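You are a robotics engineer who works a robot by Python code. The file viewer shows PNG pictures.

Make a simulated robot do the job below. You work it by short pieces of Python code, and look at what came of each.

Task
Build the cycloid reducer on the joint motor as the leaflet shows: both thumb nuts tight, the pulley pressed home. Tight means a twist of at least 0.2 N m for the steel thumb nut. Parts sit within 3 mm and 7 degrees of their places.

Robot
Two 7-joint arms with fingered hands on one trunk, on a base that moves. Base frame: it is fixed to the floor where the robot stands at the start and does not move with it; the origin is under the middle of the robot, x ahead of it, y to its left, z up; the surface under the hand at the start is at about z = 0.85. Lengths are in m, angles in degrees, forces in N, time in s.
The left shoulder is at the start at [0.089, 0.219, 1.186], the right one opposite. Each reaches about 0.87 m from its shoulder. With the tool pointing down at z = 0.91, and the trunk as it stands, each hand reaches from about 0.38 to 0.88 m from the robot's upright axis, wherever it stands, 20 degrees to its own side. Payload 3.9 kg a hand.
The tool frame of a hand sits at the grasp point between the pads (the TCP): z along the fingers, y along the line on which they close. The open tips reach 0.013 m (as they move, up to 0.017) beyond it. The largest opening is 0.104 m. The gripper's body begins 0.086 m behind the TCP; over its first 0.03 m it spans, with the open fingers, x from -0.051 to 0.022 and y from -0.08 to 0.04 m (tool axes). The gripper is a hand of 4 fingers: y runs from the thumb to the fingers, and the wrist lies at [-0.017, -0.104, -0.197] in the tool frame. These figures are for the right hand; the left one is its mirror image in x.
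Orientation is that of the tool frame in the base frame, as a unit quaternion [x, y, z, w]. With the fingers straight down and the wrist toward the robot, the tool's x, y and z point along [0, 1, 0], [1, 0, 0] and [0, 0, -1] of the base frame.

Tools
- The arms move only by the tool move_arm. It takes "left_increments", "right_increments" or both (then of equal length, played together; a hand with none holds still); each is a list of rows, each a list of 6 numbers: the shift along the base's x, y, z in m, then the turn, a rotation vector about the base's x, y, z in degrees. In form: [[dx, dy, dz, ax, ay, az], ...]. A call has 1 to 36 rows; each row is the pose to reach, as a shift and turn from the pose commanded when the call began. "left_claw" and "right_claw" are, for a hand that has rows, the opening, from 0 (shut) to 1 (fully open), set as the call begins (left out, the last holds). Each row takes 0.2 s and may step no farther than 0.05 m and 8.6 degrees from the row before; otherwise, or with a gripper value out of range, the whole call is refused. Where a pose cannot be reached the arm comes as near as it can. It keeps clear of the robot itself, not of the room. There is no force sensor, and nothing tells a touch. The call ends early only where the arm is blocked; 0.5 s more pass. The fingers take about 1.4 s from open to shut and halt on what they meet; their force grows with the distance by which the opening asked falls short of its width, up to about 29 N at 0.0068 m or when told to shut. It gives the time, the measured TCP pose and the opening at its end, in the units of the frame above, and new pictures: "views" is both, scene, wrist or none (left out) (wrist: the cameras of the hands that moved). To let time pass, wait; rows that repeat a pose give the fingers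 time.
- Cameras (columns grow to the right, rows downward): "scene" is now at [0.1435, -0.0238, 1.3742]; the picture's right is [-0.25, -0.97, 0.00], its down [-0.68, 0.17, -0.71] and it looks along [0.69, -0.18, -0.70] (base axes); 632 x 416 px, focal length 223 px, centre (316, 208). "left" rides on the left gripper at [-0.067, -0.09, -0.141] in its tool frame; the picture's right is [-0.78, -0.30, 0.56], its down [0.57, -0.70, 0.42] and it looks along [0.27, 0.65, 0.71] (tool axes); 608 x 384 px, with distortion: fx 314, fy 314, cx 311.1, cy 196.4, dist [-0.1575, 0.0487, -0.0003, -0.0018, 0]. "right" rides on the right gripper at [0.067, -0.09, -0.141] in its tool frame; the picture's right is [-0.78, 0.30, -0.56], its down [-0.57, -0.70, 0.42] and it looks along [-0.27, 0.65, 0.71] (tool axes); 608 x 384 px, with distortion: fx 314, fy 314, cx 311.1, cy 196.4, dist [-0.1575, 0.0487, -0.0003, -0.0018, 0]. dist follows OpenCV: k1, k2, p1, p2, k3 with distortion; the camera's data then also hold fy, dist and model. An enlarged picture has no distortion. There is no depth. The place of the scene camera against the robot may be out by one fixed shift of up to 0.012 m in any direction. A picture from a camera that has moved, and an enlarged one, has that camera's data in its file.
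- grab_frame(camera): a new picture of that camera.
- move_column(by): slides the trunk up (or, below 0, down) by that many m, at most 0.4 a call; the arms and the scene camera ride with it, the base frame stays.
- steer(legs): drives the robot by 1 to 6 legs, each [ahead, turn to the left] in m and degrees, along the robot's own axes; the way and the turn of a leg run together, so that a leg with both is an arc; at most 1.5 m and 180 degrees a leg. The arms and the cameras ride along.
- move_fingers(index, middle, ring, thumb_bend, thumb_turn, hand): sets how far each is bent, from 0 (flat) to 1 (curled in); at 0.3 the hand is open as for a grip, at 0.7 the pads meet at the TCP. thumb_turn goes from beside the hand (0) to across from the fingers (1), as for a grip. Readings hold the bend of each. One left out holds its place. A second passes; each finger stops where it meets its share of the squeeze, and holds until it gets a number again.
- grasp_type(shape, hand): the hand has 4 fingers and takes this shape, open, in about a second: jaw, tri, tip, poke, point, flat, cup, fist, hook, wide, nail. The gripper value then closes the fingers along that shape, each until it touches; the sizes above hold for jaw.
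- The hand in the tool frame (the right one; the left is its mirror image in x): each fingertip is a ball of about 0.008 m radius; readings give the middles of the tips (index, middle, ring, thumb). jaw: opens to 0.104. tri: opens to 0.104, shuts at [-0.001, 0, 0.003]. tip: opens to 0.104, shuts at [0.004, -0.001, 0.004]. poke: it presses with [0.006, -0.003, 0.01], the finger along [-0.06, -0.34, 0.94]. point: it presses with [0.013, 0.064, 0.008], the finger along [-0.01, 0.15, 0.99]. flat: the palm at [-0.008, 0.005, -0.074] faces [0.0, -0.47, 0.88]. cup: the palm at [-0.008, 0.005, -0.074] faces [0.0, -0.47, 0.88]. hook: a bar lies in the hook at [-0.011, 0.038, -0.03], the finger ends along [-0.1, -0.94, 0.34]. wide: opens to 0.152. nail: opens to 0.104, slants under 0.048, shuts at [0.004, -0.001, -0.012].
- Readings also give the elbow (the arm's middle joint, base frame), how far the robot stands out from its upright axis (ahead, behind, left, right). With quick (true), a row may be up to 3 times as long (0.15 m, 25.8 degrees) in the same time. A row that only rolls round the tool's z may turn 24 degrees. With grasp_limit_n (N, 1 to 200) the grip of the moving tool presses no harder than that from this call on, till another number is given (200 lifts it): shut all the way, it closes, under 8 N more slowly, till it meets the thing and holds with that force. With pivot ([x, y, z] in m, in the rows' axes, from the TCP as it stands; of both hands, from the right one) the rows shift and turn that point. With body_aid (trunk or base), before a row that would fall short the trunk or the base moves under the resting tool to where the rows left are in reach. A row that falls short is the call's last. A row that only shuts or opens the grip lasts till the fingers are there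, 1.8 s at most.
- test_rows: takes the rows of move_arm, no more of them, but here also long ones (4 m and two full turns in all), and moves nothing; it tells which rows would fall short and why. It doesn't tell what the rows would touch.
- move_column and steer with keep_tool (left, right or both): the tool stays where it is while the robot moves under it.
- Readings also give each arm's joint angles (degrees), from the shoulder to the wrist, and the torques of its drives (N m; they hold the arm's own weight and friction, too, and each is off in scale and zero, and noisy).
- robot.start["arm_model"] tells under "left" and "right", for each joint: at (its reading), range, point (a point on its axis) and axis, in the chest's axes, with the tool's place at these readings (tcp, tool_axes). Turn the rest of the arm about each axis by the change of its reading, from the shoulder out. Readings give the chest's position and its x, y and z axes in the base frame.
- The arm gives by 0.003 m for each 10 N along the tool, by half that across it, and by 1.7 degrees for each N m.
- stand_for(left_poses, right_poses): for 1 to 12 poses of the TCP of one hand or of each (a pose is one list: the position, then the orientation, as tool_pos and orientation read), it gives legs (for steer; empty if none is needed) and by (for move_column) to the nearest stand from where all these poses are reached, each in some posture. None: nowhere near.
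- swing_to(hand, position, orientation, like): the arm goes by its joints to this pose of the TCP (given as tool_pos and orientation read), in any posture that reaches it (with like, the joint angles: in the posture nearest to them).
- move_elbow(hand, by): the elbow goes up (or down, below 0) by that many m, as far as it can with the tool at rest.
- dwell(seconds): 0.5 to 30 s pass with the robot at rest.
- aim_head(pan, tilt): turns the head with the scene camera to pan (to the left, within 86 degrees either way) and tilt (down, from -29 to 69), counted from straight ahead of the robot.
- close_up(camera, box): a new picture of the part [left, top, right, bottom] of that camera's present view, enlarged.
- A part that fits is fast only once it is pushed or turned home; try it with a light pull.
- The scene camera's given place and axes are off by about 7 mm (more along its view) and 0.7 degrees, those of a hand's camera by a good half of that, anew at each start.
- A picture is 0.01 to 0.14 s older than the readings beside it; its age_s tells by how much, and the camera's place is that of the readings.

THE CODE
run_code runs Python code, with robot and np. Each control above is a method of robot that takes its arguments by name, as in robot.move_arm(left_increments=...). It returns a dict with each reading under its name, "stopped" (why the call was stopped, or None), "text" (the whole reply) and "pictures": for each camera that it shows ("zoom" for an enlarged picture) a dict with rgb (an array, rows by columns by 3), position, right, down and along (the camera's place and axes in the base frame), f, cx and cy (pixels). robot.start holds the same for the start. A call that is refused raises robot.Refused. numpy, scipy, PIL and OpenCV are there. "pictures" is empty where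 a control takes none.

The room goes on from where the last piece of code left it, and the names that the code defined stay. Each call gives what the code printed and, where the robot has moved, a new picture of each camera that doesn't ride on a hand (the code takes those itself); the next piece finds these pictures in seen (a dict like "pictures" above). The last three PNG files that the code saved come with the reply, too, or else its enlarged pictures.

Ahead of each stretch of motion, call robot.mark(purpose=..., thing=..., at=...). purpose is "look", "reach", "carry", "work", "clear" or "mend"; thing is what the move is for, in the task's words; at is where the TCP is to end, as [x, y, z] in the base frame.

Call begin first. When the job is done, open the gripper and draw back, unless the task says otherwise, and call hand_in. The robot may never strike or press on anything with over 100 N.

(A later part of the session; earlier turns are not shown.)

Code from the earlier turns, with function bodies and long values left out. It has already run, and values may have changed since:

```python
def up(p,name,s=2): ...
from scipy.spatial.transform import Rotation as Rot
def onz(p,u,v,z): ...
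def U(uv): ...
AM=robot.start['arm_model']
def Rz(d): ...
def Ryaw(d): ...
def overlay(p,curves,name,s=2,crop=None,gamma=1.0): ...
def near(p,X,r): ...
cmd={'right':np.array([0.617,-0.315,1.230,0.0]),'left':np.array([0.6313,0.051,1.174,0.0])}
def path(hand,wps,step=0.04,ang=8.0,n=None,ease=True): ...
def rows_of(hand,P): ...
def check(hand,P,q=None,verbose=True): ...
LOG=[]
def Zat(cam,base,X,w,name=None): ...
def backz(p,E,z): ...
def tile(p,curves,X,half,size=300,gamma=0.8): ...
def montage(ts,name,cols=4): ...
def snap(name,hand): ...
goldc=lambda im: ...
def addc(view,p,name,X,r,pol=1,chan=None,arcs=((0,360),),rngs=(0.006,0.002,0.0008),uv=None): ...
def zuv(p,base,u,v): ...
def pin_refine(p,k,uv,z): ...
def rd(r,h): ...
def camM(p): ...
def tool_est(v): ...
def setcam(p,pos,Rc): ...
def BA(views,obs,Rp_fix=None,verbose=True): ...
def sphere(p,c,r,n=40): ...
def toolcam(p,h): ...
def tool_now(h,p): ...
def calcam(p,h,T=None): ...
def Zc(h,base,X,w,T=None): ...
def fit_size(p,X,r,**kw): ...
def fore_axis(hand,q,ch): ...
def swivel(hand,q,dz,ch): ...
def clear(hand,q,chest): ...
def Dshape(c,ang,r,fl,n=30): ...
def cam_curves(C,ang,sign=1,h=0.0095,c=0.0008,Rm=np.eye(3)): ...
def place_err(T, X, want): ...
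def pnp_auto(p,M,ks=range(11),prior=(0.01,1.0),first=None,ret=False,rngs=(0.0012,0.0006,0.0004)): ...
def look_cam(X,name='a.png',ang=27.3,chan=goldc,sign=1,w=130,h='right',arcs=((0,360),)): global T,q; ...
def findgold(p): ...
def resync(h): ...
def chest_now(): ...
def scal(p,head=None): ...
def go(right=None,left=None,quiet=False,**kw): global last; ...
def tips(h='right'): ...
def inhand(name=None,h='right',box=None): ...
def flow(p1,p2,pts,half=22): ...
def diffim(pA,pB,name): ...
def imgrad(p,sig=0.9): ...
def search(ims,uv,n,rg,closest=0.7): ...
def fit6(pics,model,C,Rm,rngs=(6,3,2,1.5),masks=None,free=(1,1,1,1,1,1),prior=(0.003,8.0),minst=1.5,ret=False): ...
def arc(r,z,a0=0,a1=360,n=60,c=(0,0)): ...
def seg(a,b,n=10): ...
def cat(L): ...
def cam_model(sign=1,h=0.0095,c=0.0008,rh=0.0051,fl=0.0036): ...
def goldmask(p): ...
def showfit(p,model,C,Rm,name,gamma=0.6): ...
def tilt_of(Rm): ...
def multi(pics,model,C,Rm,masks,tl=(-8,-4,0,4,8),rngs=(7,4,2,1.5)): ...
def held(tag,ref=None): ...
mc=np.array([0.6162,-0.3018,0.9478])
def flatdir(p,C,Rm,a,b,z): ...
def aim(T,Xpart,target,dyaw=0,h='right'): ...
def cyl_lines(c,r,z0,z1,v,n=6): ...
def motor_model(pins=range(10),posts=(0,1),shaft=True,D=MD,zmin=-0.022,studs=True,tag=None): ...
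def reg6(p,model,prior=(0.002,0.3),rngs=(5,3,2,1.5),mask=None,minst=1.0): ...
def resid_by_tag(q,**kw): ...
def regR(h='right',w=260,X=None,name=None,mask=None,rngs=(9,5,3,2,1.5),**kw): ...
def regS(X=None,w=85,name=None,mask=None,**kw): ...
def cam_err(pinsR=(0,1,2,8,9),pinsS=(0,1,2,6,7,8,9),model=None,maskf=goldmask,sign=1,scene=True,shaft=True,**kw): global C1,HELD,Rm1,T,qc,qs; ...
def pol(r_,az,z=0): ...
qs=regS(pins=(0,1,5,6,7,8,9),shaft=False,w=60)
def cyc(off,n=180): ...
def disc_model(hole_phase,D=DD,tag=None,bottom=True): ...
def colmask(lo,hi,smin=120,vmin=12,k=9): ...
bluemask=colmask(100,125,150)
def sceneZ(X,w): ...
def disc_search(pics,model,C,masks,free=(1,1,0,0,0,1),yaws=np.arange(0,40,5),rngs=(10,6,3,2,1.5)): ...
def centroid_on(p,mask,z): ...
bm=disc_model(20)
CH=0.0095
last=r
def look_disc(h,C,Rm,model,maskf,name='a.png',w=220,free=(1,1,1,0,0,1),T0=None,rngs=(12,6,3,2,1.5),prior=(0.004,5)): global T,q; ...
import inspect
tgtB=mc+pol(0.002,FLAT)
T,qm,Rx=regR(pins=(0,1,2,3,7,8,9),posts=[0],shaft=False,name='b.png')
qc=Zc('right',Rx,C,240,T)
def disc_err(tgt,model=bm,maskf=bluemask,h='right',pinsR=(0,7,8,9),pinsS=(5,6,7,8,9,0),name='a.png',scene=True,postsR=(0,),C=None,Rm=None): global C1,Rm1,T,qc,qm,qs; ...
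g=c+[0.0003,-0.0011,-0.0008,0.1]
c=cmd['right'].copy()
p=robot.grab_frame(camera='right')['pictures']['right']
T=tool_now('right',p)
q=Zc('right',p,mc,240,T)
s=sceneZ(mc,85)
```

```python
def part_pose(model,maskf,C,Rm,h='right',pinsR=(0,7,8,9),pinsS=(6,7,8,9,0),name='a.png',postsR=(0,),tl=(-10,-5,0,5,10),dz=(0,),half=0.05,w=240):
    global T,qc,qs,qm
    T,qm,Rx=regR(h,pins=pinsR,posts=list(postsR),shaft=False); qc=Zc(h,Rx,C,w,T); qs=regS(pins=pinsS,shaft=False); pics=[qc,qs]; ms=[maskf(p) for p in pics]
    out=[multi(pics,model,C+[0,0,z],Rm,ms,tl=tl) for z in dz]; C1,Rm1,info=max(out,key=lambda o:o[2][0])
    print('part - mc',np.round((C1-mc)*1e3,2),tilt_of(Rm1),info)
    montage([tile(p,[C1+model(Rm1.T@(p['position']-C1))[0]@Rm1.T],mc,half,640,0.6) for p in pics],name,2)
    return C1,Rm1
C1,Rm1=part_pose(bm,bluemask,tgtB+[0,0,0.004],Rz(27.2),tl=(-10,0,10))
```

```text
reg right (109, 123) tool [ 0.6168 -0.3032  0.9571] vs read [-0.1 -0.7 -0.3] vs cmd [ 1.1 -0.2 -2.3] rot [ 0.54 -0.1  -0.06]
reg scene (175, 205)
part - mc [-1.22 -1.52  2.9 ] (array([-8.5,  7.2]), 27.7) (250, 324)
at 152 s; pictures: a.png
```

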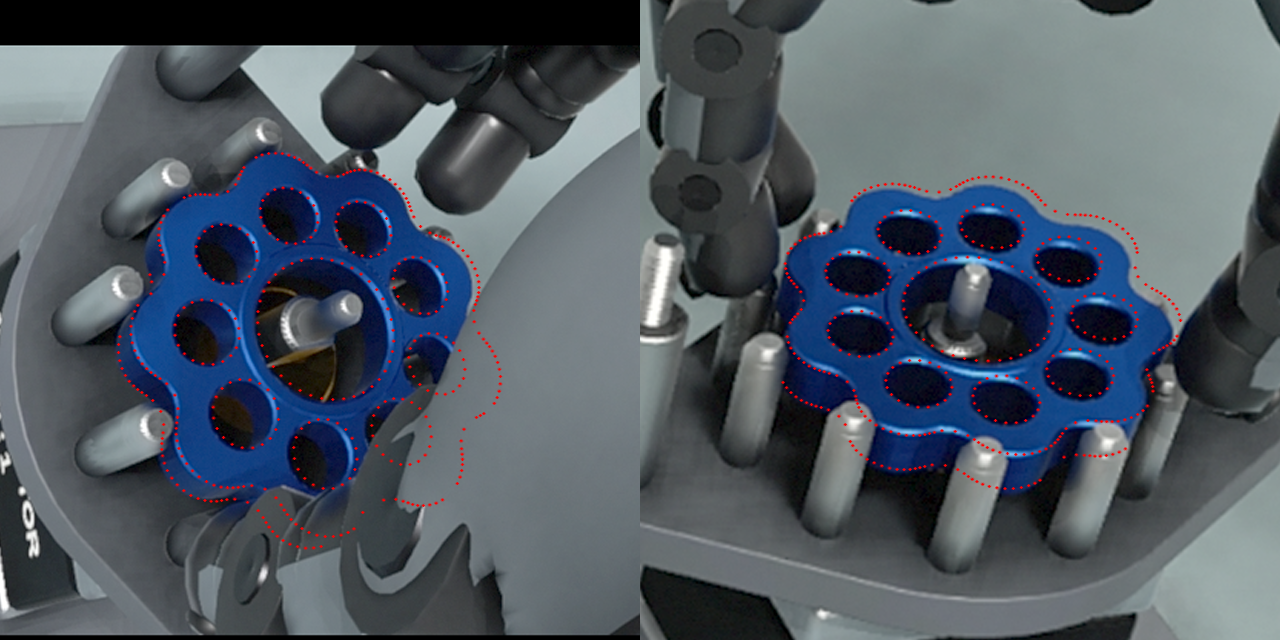

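```python
pics=[qc,qs]; ms=[bluemask(p) for p in pics]
out=[]
for z in (0.001,0.003,0.005):
    for a in (-8,-4,0):
        for b in (-4,0,4):
            out.append(fit6(pics,bm,tgtB+[0,0,z],Rot.from_rotvec(np.radians([b,a,0])).as_matrix()@Rz(27.2),rngs=(8,4,2,1.5),masks=ms))
out.sort(key=lambda o:-o[2][0])
for o in out[:6]: print(np.round((o[0]-mc)*1e3,2),tilt_of(o[1]),o[2])
C1,Rm1,_=out[0]
montage([tile(p,[C1+bm(Rm1.T@(p['position']-C1))[0]@Rm1.T],mc,0.05,640,0.6) for p in pics],'a.png',2)
```

```text
[-1.06 -1.55  1.8 ] (array([-8.1,  4.7]), 27.4) (453, 596)
[-1.02 -1.56  1.8 ] (array([-8.1,  4.7]), 27.5) (453, 580)
[-1.04 -1.55  1.79] (array([-8.2,  4.7]), 27.5) (452, 583)
[-1.05 -1.55  1.8 ] (array([-8.2,  4.7]), 27.4) (449, 586)
[-1.04 -1.55  1.79] (array([-8.2,  4.7]), 27.4) (448, 585)
[-1.04 -1.55  1.79] (array([-8.2,  4.7]), 27.4) (447, 585)
at 152 s; pictures: a.png
```

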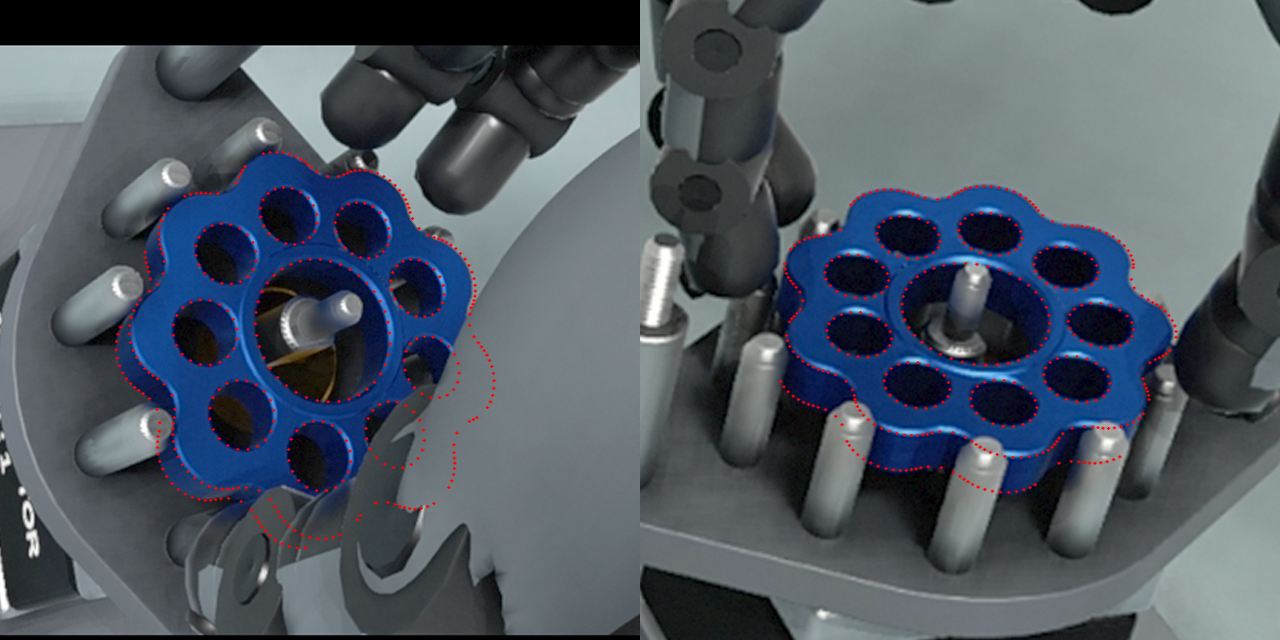

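```python
robot.mark(purpose='work',thing='blue disc',at=[0.616,-0.303,0.955])
c=cmd['right'].copy()
r=go(right=[c+[0,0,0.011,-4]])
xy=np.array([0.6155,-0.3028])
r=go(right=[np.r_[xy,0.9715,28],np.r_[xy,0.971,12],np.r_[xy,0.969,5],np.r_[xy,0.965,5],np.r_[xy,0.961,5],np.r_[xy,0.958,5]],right_claw=0.17,grasp_limit_n=200); tips()
p=robot.grab_frame(camera='right')['pictures']['right']; T=tool_now('right',p); q=Zc('right',p,mc,240,T); up(q,'b.png')
s=sceneZ(mc,85); up(s,'c.png')
```

```text
right t 153.1 cmd [ 0.6157 -0.303   0.9704 43.95  ] err mm [ 0.5  0.4 -2.4] rot [ 0.21 -0.09 -0.  ] grip 0.0597 tau [8.6, 10.51, 8.49, 0.7, -0.47, 0.6, 0.0]
right t 154.7 cmd [ 0.6155 -0.3028  0.958   5.    ] err mm [ 0.  -1.7  0.5] rot [ 0.17 -0.15  0.19] grip 0.0188 tau [7.42, 8.94, 8.11, -0.19, -1.1, 0.66, 0.0]
  tips [[0.0081, 0.0162, 0.0036], [-0.0115, 0.016, 0.0045], [-0.03, -0.0072, -0.054], [0.0013, -0.0179, 0.0018]] [0.63, 0.63, 0.95, 0.62, 1.0]
at 155 s; pictures: scene, b.png, c.png
```

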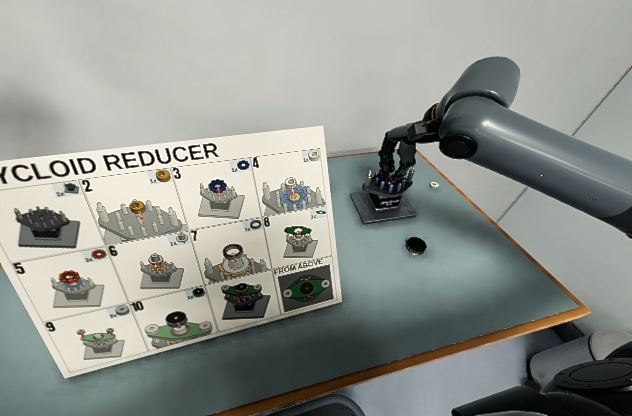

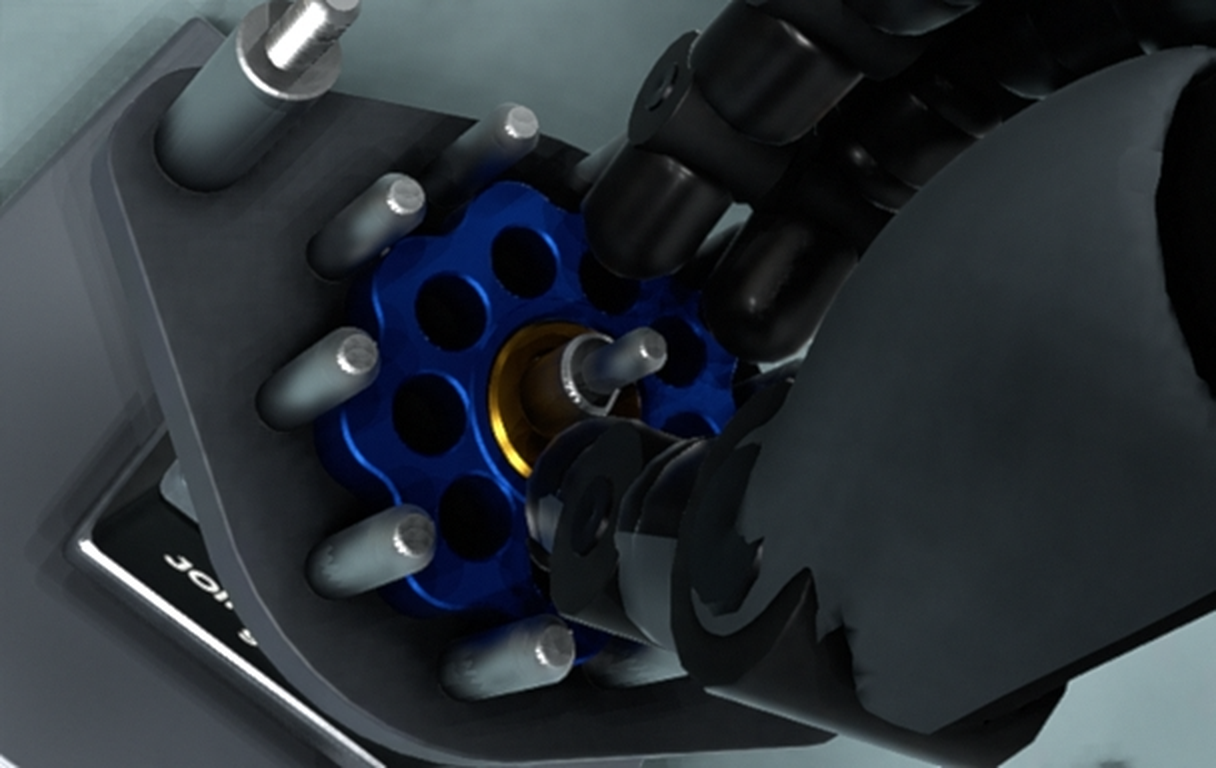

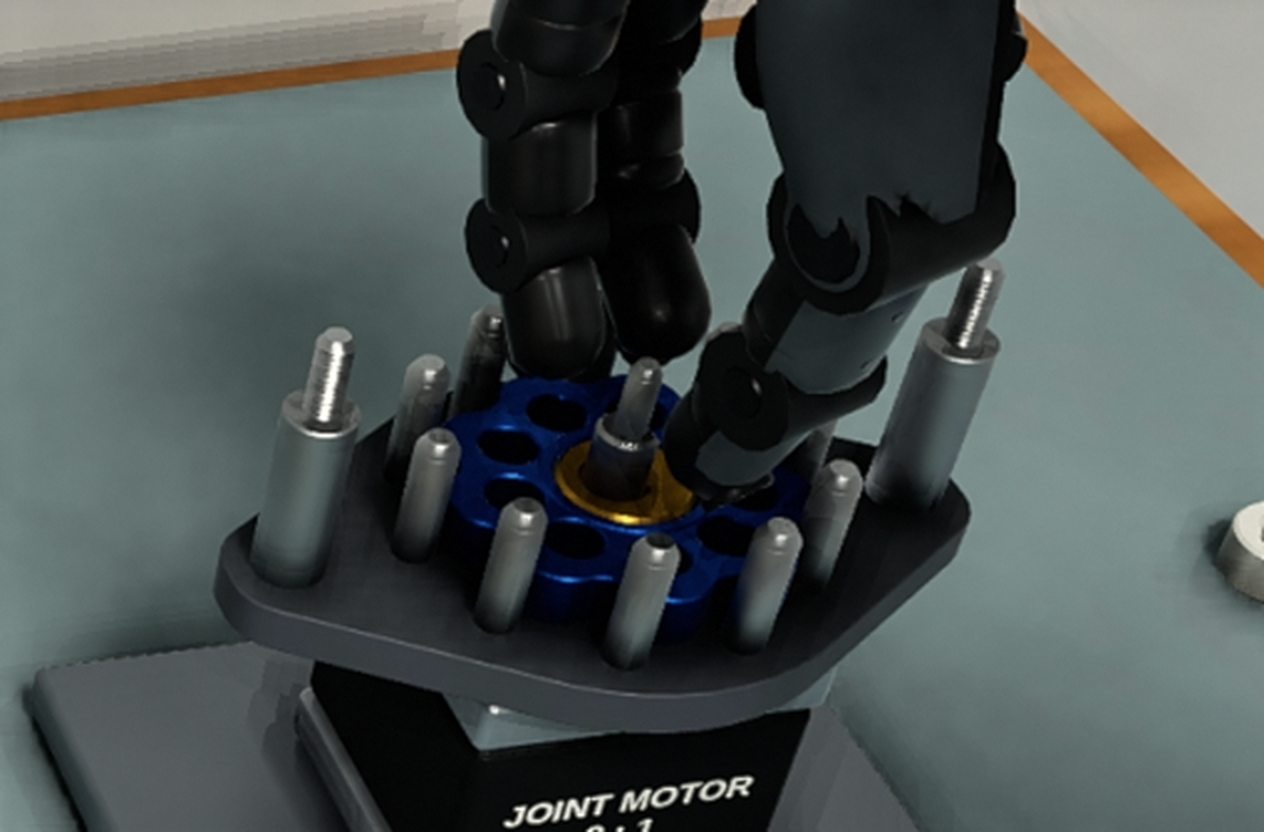

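```python
C1,Rm1=part_pose(bm,bluemask,tgtB+[0,0,-0.0133],Rz(27.2),tl=(0,),pinsR=(0,1,7,8,9))
BLUE=(C1.copy(),Rm1.copy())
s=sceneZ([0.66,-0.49,0.86],40); up(s,'b.png'); SW=s
print(s['position'])
```

```text
reg right (166, 184) tool [ 0.6166 -0.3045  0.9567] vs read [ 1.1 -0.6 -1.5] vs cmd [ 1.1 -1.7 -1.3] rot [-0.28 -0.44  0.2 ]
reg scene (177, 217)
part - mc [ -0.46  -1.91 -12.74] (array([0. , 0.3]), 27.8) (333, 417)
[ 0.2496 -0.029   1.2572]
at 155 s; pictures: a.png, b.png
```

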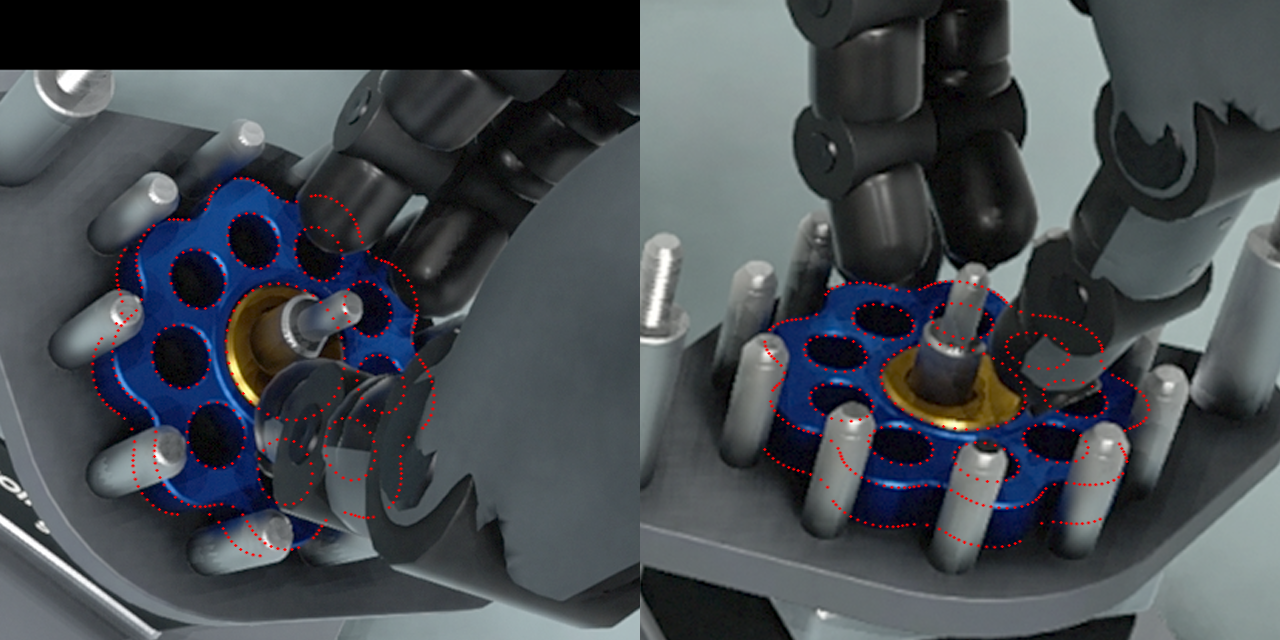

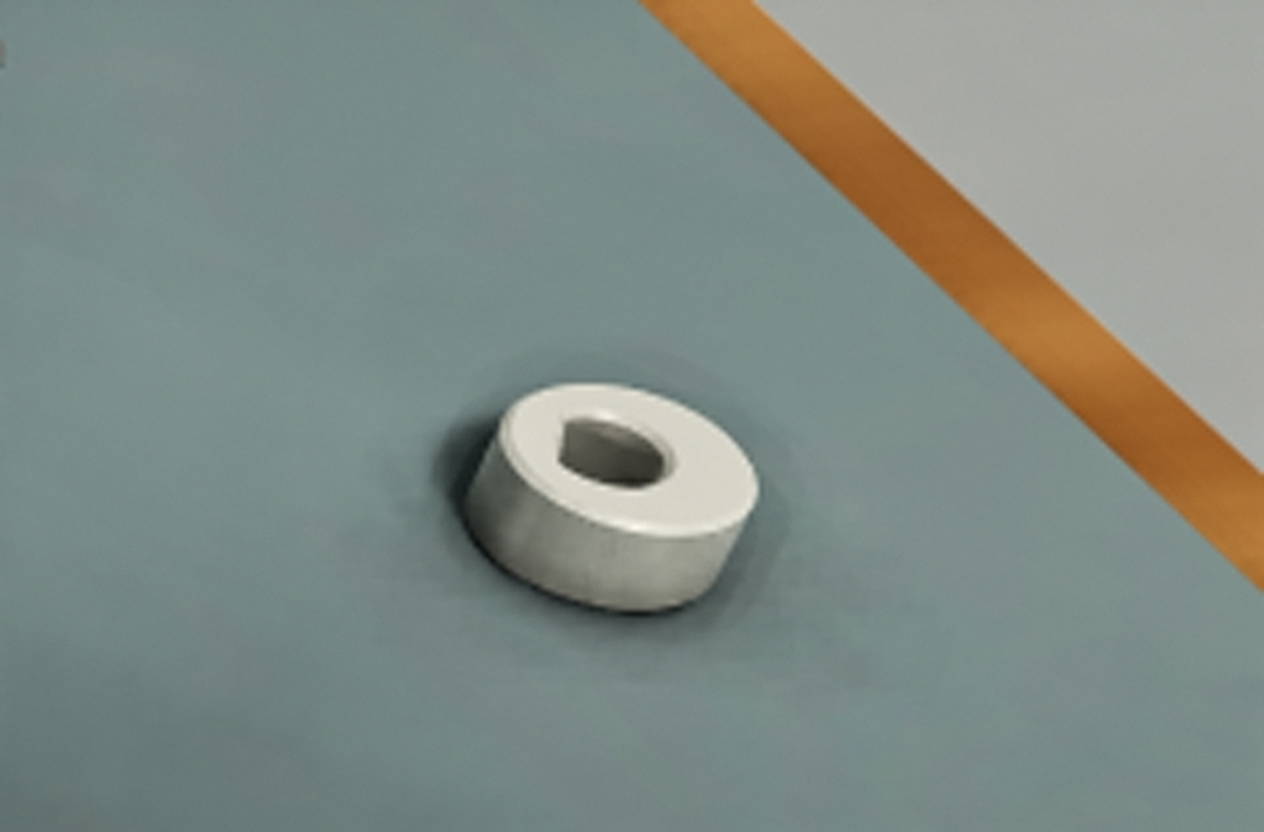

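```python
wm=cam_model(-1,CH)
X0=onz(SW,*U((632,458)),0.85+CH-0.0008); print(X0)
out=[fit6([SW],wm,X0,Rz(y),rngs=(6,3,2,1.5),free=(1,1,0,0,0,1),prior=(0.003,20)) for y in range(0,360,10)]
out.sort(key=lambda o:-o[2][0])
for o in out[:6]: print(o[0],tilt_of(o[1]),o[2])
Cw,Rw,_=out[0]; showfit(SW,wm,Cw,Rw,'a.png',gamma=1)
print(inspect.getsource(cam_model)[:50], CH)
print([ (l['cmd']['right'],l['r']['right_grip_width'],l['r']['right_shape'],l['r']['right_fingertips']) for l in LOG if l['r'].get('right_shape')=='nail'])
```

```text
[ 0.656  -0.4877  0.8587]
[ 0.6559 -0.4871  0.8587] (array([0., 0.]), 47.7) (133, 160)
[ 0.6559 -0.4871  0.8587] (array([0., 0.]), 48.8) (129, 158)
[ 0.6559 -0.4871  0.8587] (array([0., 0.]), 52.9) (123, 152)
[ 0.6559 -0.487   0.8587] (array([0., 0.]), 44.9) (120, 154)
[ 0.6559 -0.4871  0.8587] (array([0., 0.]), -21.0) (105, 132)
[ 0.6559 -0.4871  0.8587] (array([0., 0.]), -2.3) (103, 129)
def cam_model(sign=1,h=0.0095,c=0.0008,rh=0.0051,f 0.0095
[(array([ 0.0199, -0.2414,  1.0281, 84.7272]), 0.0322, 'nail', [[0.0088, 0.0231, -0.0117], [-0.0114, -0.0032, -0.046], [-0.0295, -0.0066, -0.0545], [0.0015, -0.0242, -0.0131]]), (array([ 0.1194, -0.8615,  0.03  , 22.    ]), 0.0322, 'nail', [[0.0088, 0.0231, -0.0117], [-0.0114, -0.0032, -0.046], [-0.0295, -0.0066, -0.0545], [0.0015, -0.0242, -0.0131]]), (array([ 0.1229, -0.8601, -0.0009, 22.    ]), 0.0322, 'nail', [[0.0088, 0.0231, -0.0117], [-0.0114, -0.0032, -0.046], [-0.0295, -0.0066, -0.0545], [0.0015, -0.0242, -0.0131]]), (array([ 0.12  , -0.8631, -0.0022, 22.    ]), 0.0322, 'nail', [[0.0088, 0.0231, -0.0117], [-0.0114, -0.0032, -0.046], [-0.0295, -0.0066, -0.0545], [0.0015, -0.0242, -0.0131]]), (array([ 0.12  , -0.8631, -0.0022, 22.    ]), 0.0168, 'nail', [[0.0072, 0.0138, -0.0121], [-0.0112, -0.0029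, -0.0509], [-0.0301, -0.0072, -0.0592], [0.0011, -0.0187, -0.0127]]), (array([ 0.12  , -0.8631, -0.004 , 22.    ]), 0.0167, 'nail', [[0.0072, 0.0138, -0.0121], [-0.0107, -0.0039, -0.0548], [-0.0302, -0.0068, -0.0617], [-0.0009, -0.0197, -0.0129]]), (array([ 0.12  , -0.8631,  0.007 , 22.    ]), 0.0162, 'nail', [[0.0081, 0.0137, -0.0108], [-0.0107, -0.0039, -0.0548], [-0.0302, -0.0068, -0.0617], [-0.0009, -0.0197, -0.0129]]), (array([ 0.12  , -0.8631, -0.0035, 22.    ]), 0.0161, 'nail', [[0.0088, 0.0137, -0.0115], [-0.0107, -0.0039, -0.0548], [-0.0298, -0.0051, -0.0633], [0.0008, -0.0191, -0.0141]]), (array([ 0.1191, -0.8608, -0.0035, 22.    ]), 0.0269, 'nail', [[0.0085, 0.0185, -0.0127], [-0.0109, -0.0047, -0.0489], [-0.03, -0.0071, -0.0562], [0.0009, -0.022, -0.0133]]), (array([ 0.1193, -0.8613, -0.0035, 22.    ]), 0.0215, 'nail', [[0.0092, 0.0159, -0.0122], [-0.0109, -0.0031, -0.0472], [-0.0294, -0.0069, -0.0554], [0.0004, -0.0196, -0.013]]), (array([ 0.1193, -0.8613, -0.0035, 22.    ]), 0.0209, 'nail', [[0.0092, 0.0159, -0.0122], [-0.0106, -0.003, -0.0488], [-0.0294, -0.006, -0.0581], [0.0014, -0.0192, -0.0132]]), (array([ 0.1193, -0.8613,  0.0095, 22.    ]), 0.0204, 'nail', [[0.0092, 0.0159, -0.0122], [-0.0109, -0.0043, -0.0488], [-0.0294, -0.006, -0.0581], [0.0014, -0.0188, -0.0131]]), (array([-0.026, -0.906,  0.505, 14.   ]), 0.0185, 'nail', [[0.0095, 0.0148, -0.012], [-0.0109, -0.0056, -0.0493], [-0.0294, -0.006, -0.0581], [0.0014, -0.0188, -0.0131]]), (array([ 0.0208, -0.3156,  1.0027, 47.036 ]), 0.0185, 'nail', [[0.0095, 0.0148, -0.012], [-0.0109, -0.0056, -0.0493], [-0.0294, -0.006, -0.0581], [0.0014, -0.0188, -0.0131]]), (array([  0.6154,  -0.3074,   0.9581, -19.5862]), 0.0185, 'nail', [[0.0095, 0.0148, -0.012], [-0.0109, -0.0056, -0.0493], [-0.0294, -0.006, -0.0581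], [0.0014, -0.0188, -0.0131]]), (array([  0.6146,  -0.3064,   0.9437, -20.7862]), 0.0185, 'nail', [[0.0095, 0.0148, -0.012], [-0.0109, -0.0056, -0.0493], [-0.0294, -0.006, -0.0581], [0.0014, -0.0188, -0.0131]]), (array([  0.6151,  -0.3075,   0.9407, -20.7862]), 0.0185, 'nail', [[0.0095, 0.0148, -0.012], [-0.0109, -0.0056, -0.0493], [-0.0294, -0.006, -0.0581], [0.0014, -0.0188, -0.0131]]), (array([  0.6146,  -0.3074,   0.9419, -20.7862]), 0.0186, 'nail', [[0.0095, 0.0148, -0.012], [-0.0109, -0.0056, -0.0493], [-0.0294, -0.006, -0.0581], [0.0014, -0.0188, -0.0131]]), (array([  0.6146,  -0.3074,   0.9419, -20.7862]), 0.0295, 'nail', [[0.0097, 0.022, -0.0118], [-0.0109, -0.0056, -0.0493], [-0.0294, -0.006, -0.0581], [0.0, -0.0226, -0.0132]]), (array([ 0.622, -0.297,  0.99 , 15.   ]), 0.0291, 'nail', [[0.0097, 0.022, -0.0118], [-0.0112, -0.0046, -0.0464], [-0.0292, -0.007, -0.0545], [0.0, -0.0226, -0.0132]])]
at 155 s; pictures: a.png
```

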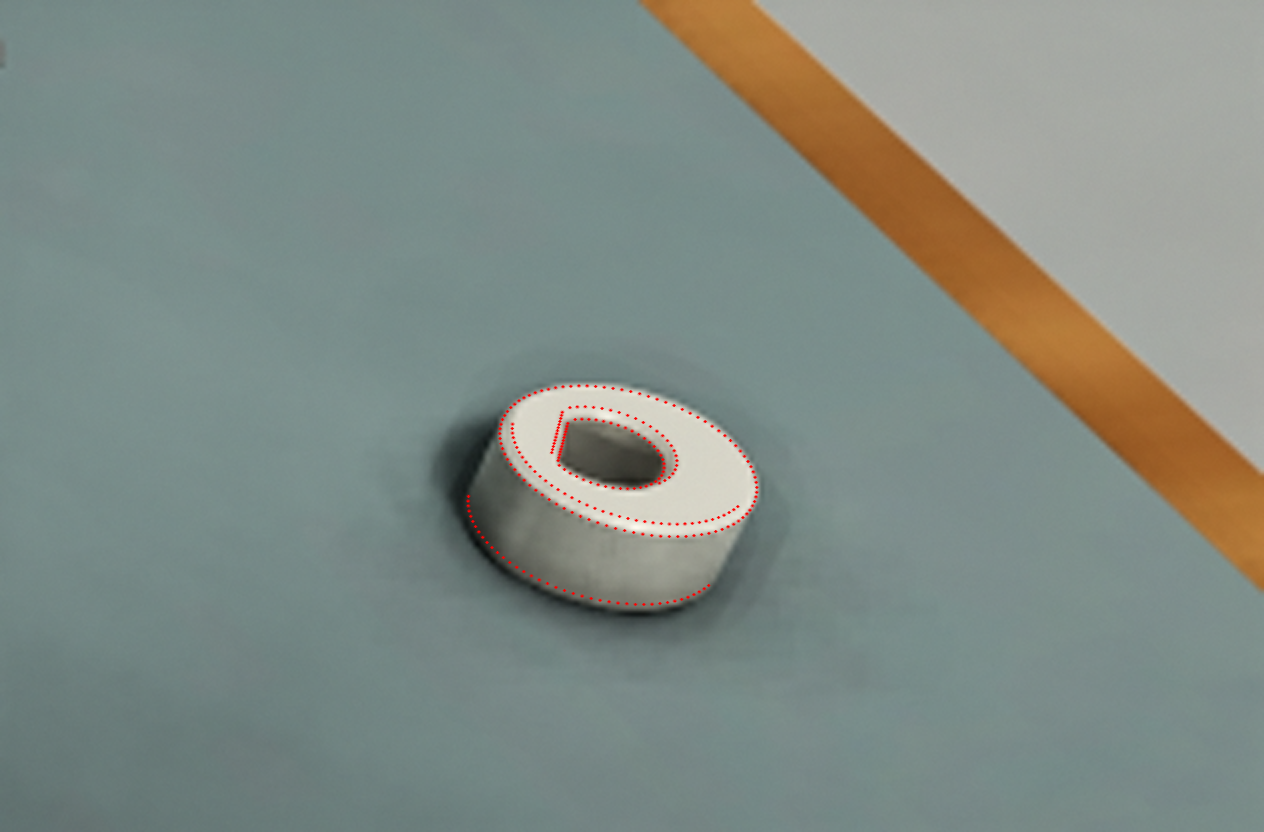

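```python
PIN=np.array([0.004,-0.001,-0.0135])
def cam_pick(C,yaw): return np.r_[C-Ryaw(yaw)@PIN,yaw]
for py in (130,166):
    g=cam_pick(Cw,py); print(g)
    c=cmd['right']
    P=path('right',[c+[0,0,0.02,2],[0.618,-0.315,1.0,18],[0.64,-0.42,0.985,0.6*py],[g[0],g[1],0.90,py]],step=0.035,ang=8.3)
    q=check('right',P); q=check('right',[g],q)
    t=robot.test_rows(right_increments=rows_of('right',np.vstack([P,[g]]))); print(t['text'][:400])
print(AM['right']['range'])
```

```text
[  0.6583  -0.4837   0.8452 130.    ]
right 17 rows; min clearance {'fore': 0.192, 'wrist': 0.192, 'upper': 0.274, 'hand': 0.204, 'cam': 0.133, 'low': 1.026, 'motor': 0.188} end q [  94.   58. -119.   29.  153. -115. -142.] elbow [ 0.4345 -0.3823  1.1314]
right 1 rows; min clearance {'fore': 0.304, 'wrist': 0.435, 'upper': 0.266, 'hand': 0.408, 'cam': 0.503, 'low': 1.104, 'motor': 0.153} end q [  88.   55. -118.   28.  153. -111. -145.] elbow [ 0.4399 -0.3808  1.1037]
every row is in reach
right fingertips at the last pose, as now bent (base frame): [[0.643, -0.476, 0.841], [0.658, -0.464, 0.841], [0.687, -0.469, 0.899], [0.67, -0.498, 0.843]]
[  0.6559  -0.4829   0.8452 166.    ]
right 22 rows; min clearance {'fore': 0.191, 'wrist': 0.191, 'upper': 0.256, 'hand': 0.204, 'cam': 0.133, 'low': 1.026, 'motor': 0.168} end q [  99.   56. -125.   42.  140. -115. -172.] elbow [ 0.4362 -0.3716  1.1515]
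right 1 rows; min clearance {'fore': 0.288, 'wrist': 0.386, 'upper': 0.266, 'hand': 0.401, 'cam': 0.499, 'low': 1.125, 'motor': 0.13} end q [  93.   55. -122.   42.  138. -110. -172.] elbow [ 0.4412 -0.374   1.1246]
every row is in reach
right fingertips at the last pose, as now bent (base frame): [[0.64, -0.486, 0.841], [0.644, -0.468, 0.841], [0.671, -0.455, 0.899], [0.674, -0.488, 0.843]]
[[-66.0, 170.0], [-23.0, 147.0], [-147.0, 147.0], [2.0, 144.0], [-164.0, 164.0], [-115.0, 115.0], [-172.0, 172.0]]
at 155 s; pictures: scene
```

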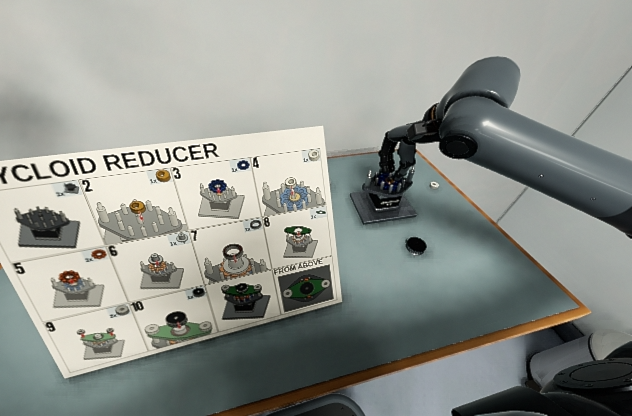

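```python
tgtW=mc+pol(0.002,87.2)
for py in (94,130):
    g=cam_pick(Cw,py); c=cmd['right']
    P=path('right',[c+[0,0,0.02,2],[0.618,-0.315,1.0,18],[0.64,-0.42,0.985,0.6*py],[g[0],g[1],0.90,py]],step=0.035,ang=8.3)
    q=check('right',P); q=check('right',[g],q)
    pl=cam_pick(tgtW+[0,0,0.012],py-141)
    P2=np.linspace([g[0],g[1],0.98,py-20],pl+[0,0,0.03,0],20); q=check('right',np.vstack([np.linspace(g,P2[0],6),P2,[pl]]),q)
print(last['right_joint angles'])
```

```text
right 13 rows; min clearance {'fore': 0.191, 'wrist': 0.191, 'upper': 0.303, 'hand': 0.204, 'cam': 0.133, 'low': 1.011, 'motor': 0.206} end q [  50.   65.  -14.   57.  100. -115.  -88.] elbow [ 0.3639 -0.4581  1.0256]
right 1 rows; min clearance {'fore': 0.381, 'wrist': 0.442, 'upper': 0.302, 'hand': 0.416, 'cam': 0.473, 'low': 0.989, 'motor': 0.186} end q [  45.   63.  -15.   57.   99. -110.  -92.] elbow [ 0.3588 -0.4569  1.004 ]
right 27 rows; min clearance {'fore': 0.107, 'wrist': 0.107, 'upper': 0.302, 'hand': 0.126, 'cam': 0.087, 'low': 0.989, 'motor': 0.18} end q [  44.   82.  -33.  135.   58. -107.  101.] elbow [ 0.3041 -0.4954  1.0618]
right 17 rows; min clearance {'fore': 0.192, 'wrist': 0.192, 'upper': 0.274, 'hand': 0.204, 'cam': 0.133, 'low': 1.026, 'motor': 0.188} end q [  94.   58. -119.   29.  153. -115. -142.] elbow [ 0.4345 -0.3823  1.1314]
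right 1 rows; min clearance {'fore': 0.304, 'wrist': 0.435, 'upper': 0.266, 'hand': 0.408, 'cam': 0.503, 'low': 1.104, 'motor': 0.153} end q [  88.   55. -118.   28.  153. -111. -145.] elbow [ 0.4399 -0.3808  1.1037]
right 27 rows; min clearance {'fore': 0.17, 'wrist': 0.17, 'upper': 0.266, 'hand': 0.186, 'cam': 0.103, 'low': 1.104, 'motor': 0.153} end q [ 146.  107. -147.  138.   65.  -60.   72.] elbow [ 0.219  -0.4941  1.1825]
[12.6, 86.5, 2.1, 133.1, 72.4, -74.8, 43.5]
at 155 s; pictures: none, as the robot has not moved
```

```python
robot.mark(purpose='reach',thing='white cam',at=[0.660,-0.486,0.846])
py=94; g=cam_pick(Cw,py); c=cmd['right']
P=path('right',[c+[0,0,0.018,1],[0.617,-0.312,0.998,14],[0.636,-0.40,0.992,52],[g[0]-0.003,g[1]+0.008,0.935,88],[g[0],g[1],0.895,py]],step=0.035,ang=8.3); print(np.round(P,3))
r=go(right=P,right_claw=0.3)
last=robot.grasp_type(shape='nail',hand='right'); tips()
p=robot.grab_frame(camera='right')['pictures']['right']; T=tool_now('right',p); q=Zc('right',p,Cw,120,T)
out=[fit6([q],wm,Cw+[a,b,0],Rw,rngs=(14,7,3,2,1.5),free=(1,1,0,0,0,1),prior=(0.004,20)) for a in (-0.002,0,0.002) for b in (-0.002,0,0.002)]
C1,Rm1,info=max(out,key=lambda o:o[2][0]); print(T[0],C1,tilt_of(Rm1),info); showfit(q,wm,C1,Rm1,'a.png',gamma=1)
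```

```text
[[ 0.616 -0.303  0.976  5.968]
 [ 0.617 -0.311  0.998 13.088]
 [ 0.619 -0.324  0.998 20.715]
 [ 0.623 -0.341  0.997 28.342]
 [ 0.627 -0.36   0.996 35.969]
 [ 0.631 -0.38   0.994 43.596]
 [ 0.636 -0.398  0.992 51.223]
 [ 0.64  -0.416  0.988 58.85 ]
 [ 0.644 -0.433  0.98  66.477]
 [ 0.649 -0.45   0.969 74.104]
 [ 0.653 -0.467  0.953 81.731]
 [ 0.657 -0.48   0.93  89.257]
 [ 0.659 -0.484  0.906 92.701]
 [ 0.66  -0.486  0.895 94.   ]]
right t 158.1 cmd [ 0.6598 -0.4858  0.895  94.    ] err mm [ 0.3 -1.5  0.3] rot [-0.12  0.11  0.13] grip 0.0313 tau [13.17, 12.1, 6.25, 3.94, 0.11, -0.04, 0.12]
  tips [[0.0122, 0.0557, 0.0041], [-0.0109, -0.0042, -0.0423], [-0.03, -0.0072, -0.054], [0.0002, -0.0588, 0.0022]] [0.32, 0.91, 0.95, 0.3, 0.98]
[ 0.6609 -0.4857  0.8952] [ 0.6578 -0.4861  0.8587] (array([0., 0.]), 48.9) (139, 169)
at 159 s; pictures: scene, a.png
```

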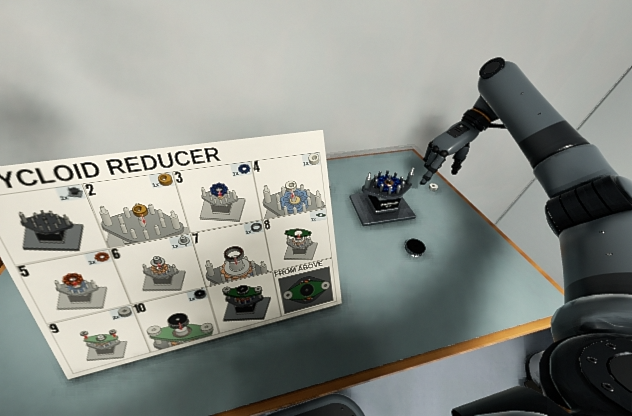

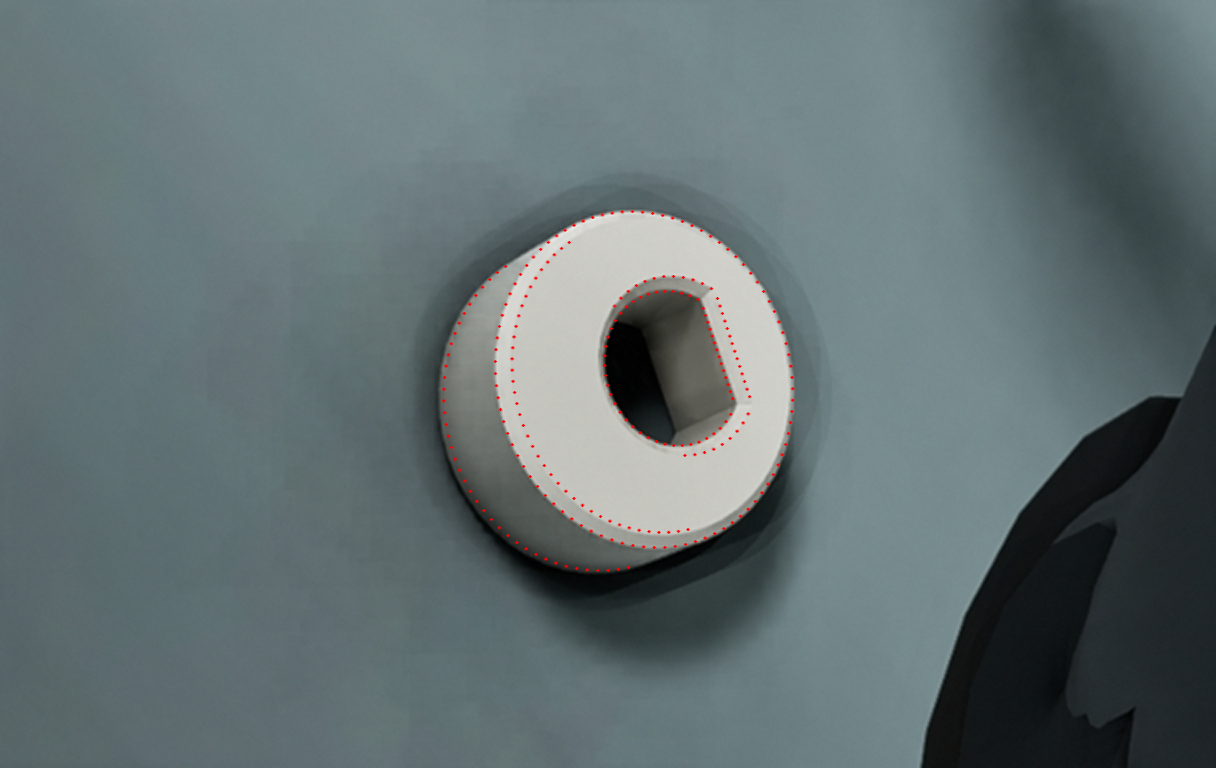

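```python
Cw,Rw=C1,Rm1
g=aim(T,T[0]+T[1]@PIN,Cw); print(g)
c=cmd['right'].copy()
P=[c+(g-c)*[f,f,0,0]+[0,0,dz,0] for f,dz in ((0.3,-0.003),(0.6,-0.009),(0.9,-0.016),(1,-0.023),(1,-0.030),(1,-0.035),(1,-0.038))]
r=go(right=P,right_claw=0.31); tips()
def look_w(C,Rm,free=(1,1,0,0,0,1),name='a.png',w=120,model=None,h='right'):
    global T,q
    model=model or wm
    p=robot.grab_frame(camera=h)['pictures'][h]; T=tool_now(h,p); q=Zc(h,p,C,w,T)
    out=[fit6([q],model,C+[a,b,0],Rm,rngs=(10,6,3,2,1.5),free=free,prior=(0.004,10)) for a in (-0.0015,0,0.0015) for b in (-0.0015,0,0.0015)]
    C1,Rm1,info=max(out,key=lambda o:o[2][0]); print('tool',T[0],'part',C1,tilt_of(Rm1),info,'in tool',T[1].T@(C1-T[0])); showfit(q,model,C1,Rm1,name,gamma=0.8); return C1,Rm1
Cw,Rw=look_w(Cw,Rw)
```

```text
[ 0.6607 -0.485   0.845  94.    ]
right t 160.9 cmd [ 0.6607 -0.485   0.857  94.    ] err mm [ 2.   1.3 -0.1] rot [-0.12  0.11  0.01] grip 0.0311 tau [13.36, 12.33, 6.02, 3.93, 0.15, -0.14, 0.06]
  tips [[0.0095, 0.0209, -0.012], [-0.0112, -0.0029, -0.0456], [-0.0299, -0.0077, -0.0551], [0.0, -0.023, -0.0137]] [0.71, 0.93, 0.95, 0.5, 1.0]
tool [ 0.6633 -0.4845  0.8563] part [ 0.6576 -0.4855  0.8587] (array([0., 0.]), 47.6) (129, 174) in tool [ 0.0057 -0.0006 -0.0024]
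at 161 s; pictures: scene, a.png
```

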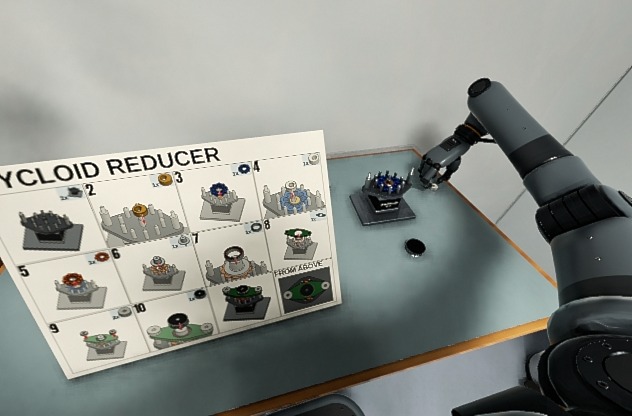

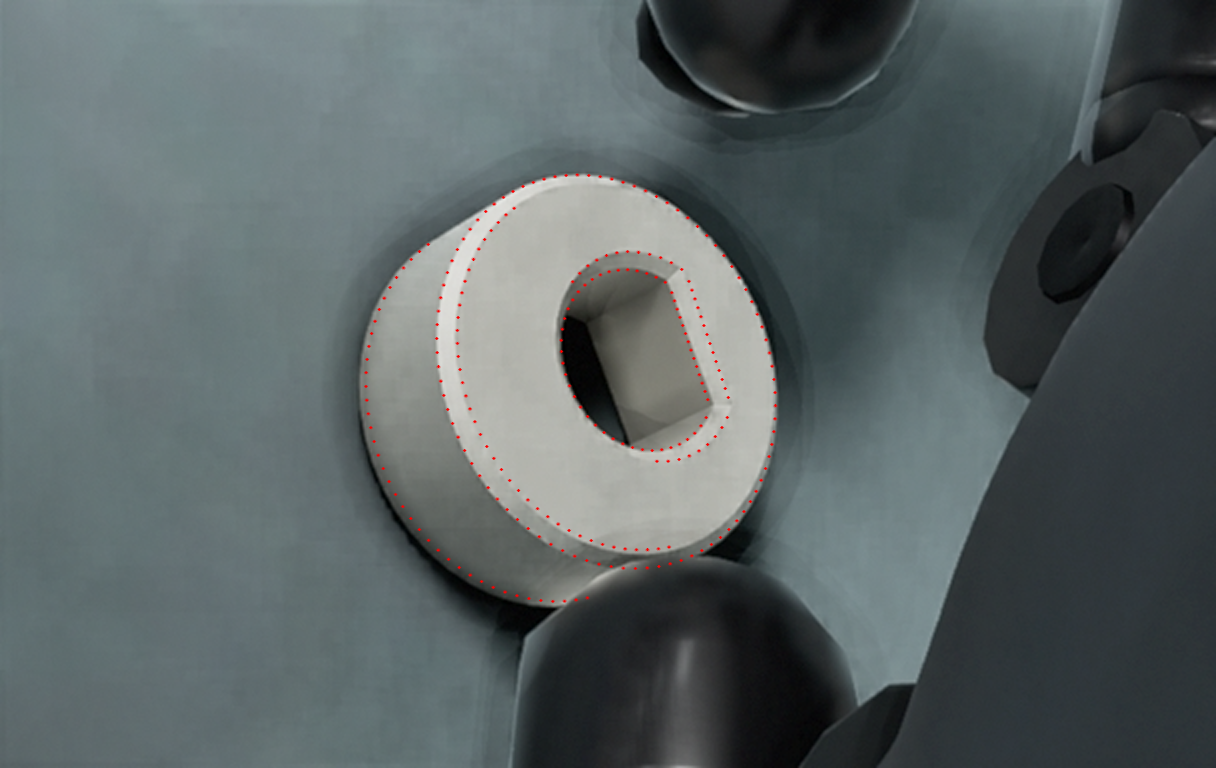

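```python
c=cmd['right'].copy(); g=c+[-0.0013,0.0,-0.0112,0]
r=go(right=[c+[-0.0013,0,-0.005,0],c+[-0.0013,0,-0.009,0],g]); tips()
Cw,Rw=look_w(Cw,Rw)
```

```text
right t 161.9 cmd [ 0.6594 -0.485   0.8458 94.    ] err mm [ 1.5 -0.3 -0.1] rot [-0.12  0.11  0.01] grip 0.0318 tau [12.51, 11.68, 5.95, 3.42, 0.03, -0.18, 0.03]
  tips [[0.0088, 0.0235, -0.0121], [-0.0112, -0.0029, -0.0456], [-0.03, -0.0068, -0.0543], [0.0002, -0.025, -0.0125]] [0.7, 0.93, 0.95, 0.5, 1.0]
tool [ 0.6604 -0.4849  0.8459] part [ 0.6575 -0.4865  0.8587] (array([0., 0.]), 45.7) (114, 146) in tool [ 0.003  -0.0014 -0.0128]
at 162 s; pictures: scene, a.png
```

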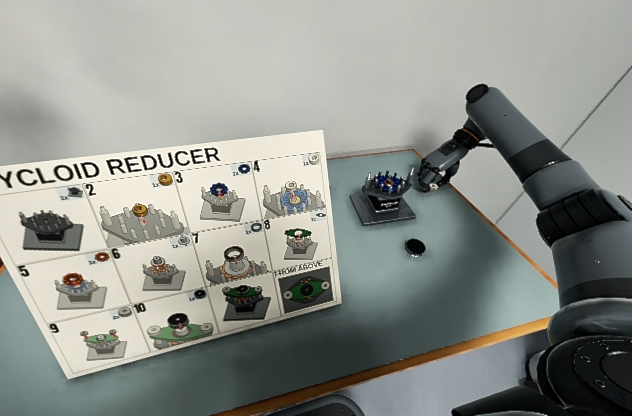

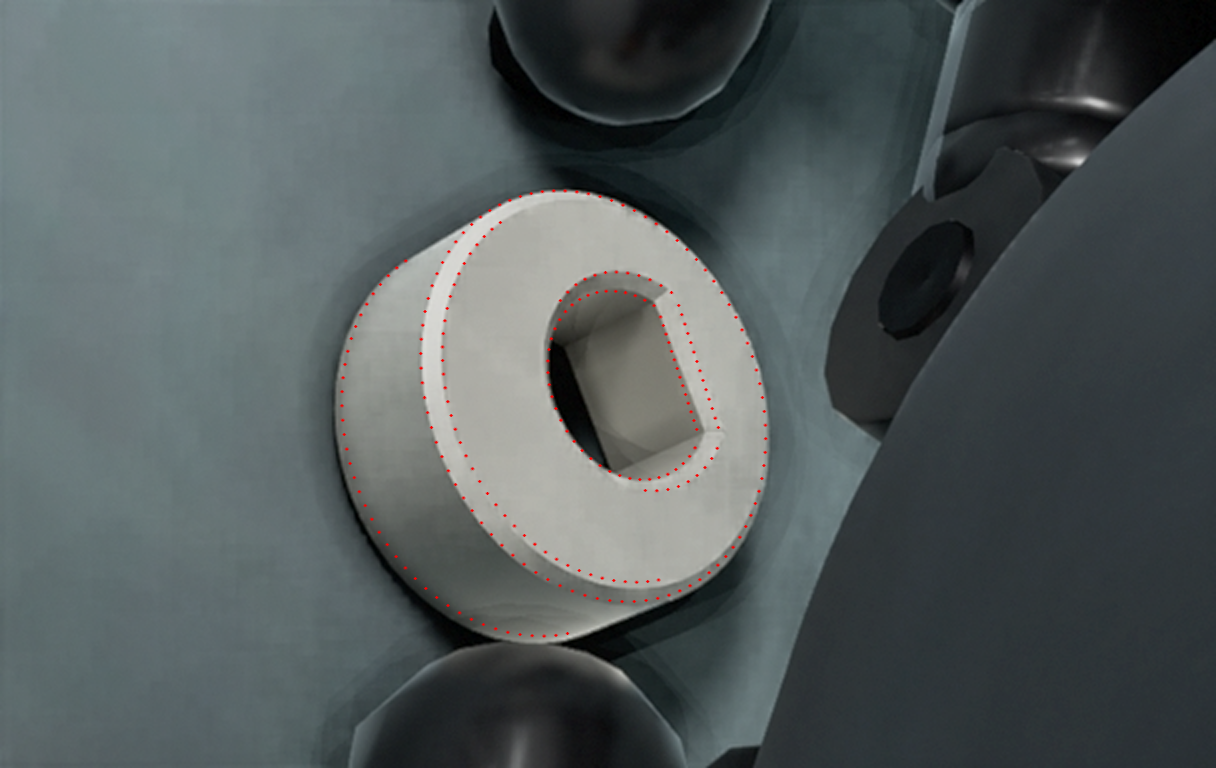

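```python
for h_ in (0.0095,0.010,0.0105):
    m_=cam_model(-1,h_)
    C1,Rm1,info=fit6([q],m_,Cw,Rz(48.5),rngs=(8,5,3,2,1.5),free=(1,1,1,0,0,1),prior=(0.005,10)); print(h_,C1,tilt_of(Rm1),info,'in tool',T[1].T@(C1-T[0]))
q2=Zc('right',robot.grab_frame(camera='right')['pictures']['right'],Cw,190,T)
tp=np.array(last['right_fingertips'])
overlay(q2,[sphere(q2,T[0]+T[1]@tp[0],0.0072),sphere(q2,T[0]+T[1]@tp[3],0.0082)],'a.png',gamma=0.7)
```

```text
0.0095 [ 0.657  -0.4874  0.8601] (array([0., 0.]), 48.6) (150, 190) in tool [ 0.0036 -0.0023 -0.0142]
0.01 [ 0.6569 -0.4876  0.8603] (array([0., 0.]), 49.1) (174, 229) in tool [ 0.0037 -0.0025 -0.0145]
0.0105 [ 0.6571 -0.4874  0.86  ] (array([0., 0.]), 48.5) (145, 184) in tool [ 0.0035 -0.0022 -0.0141]
at 162 s; pictures: a.png
```

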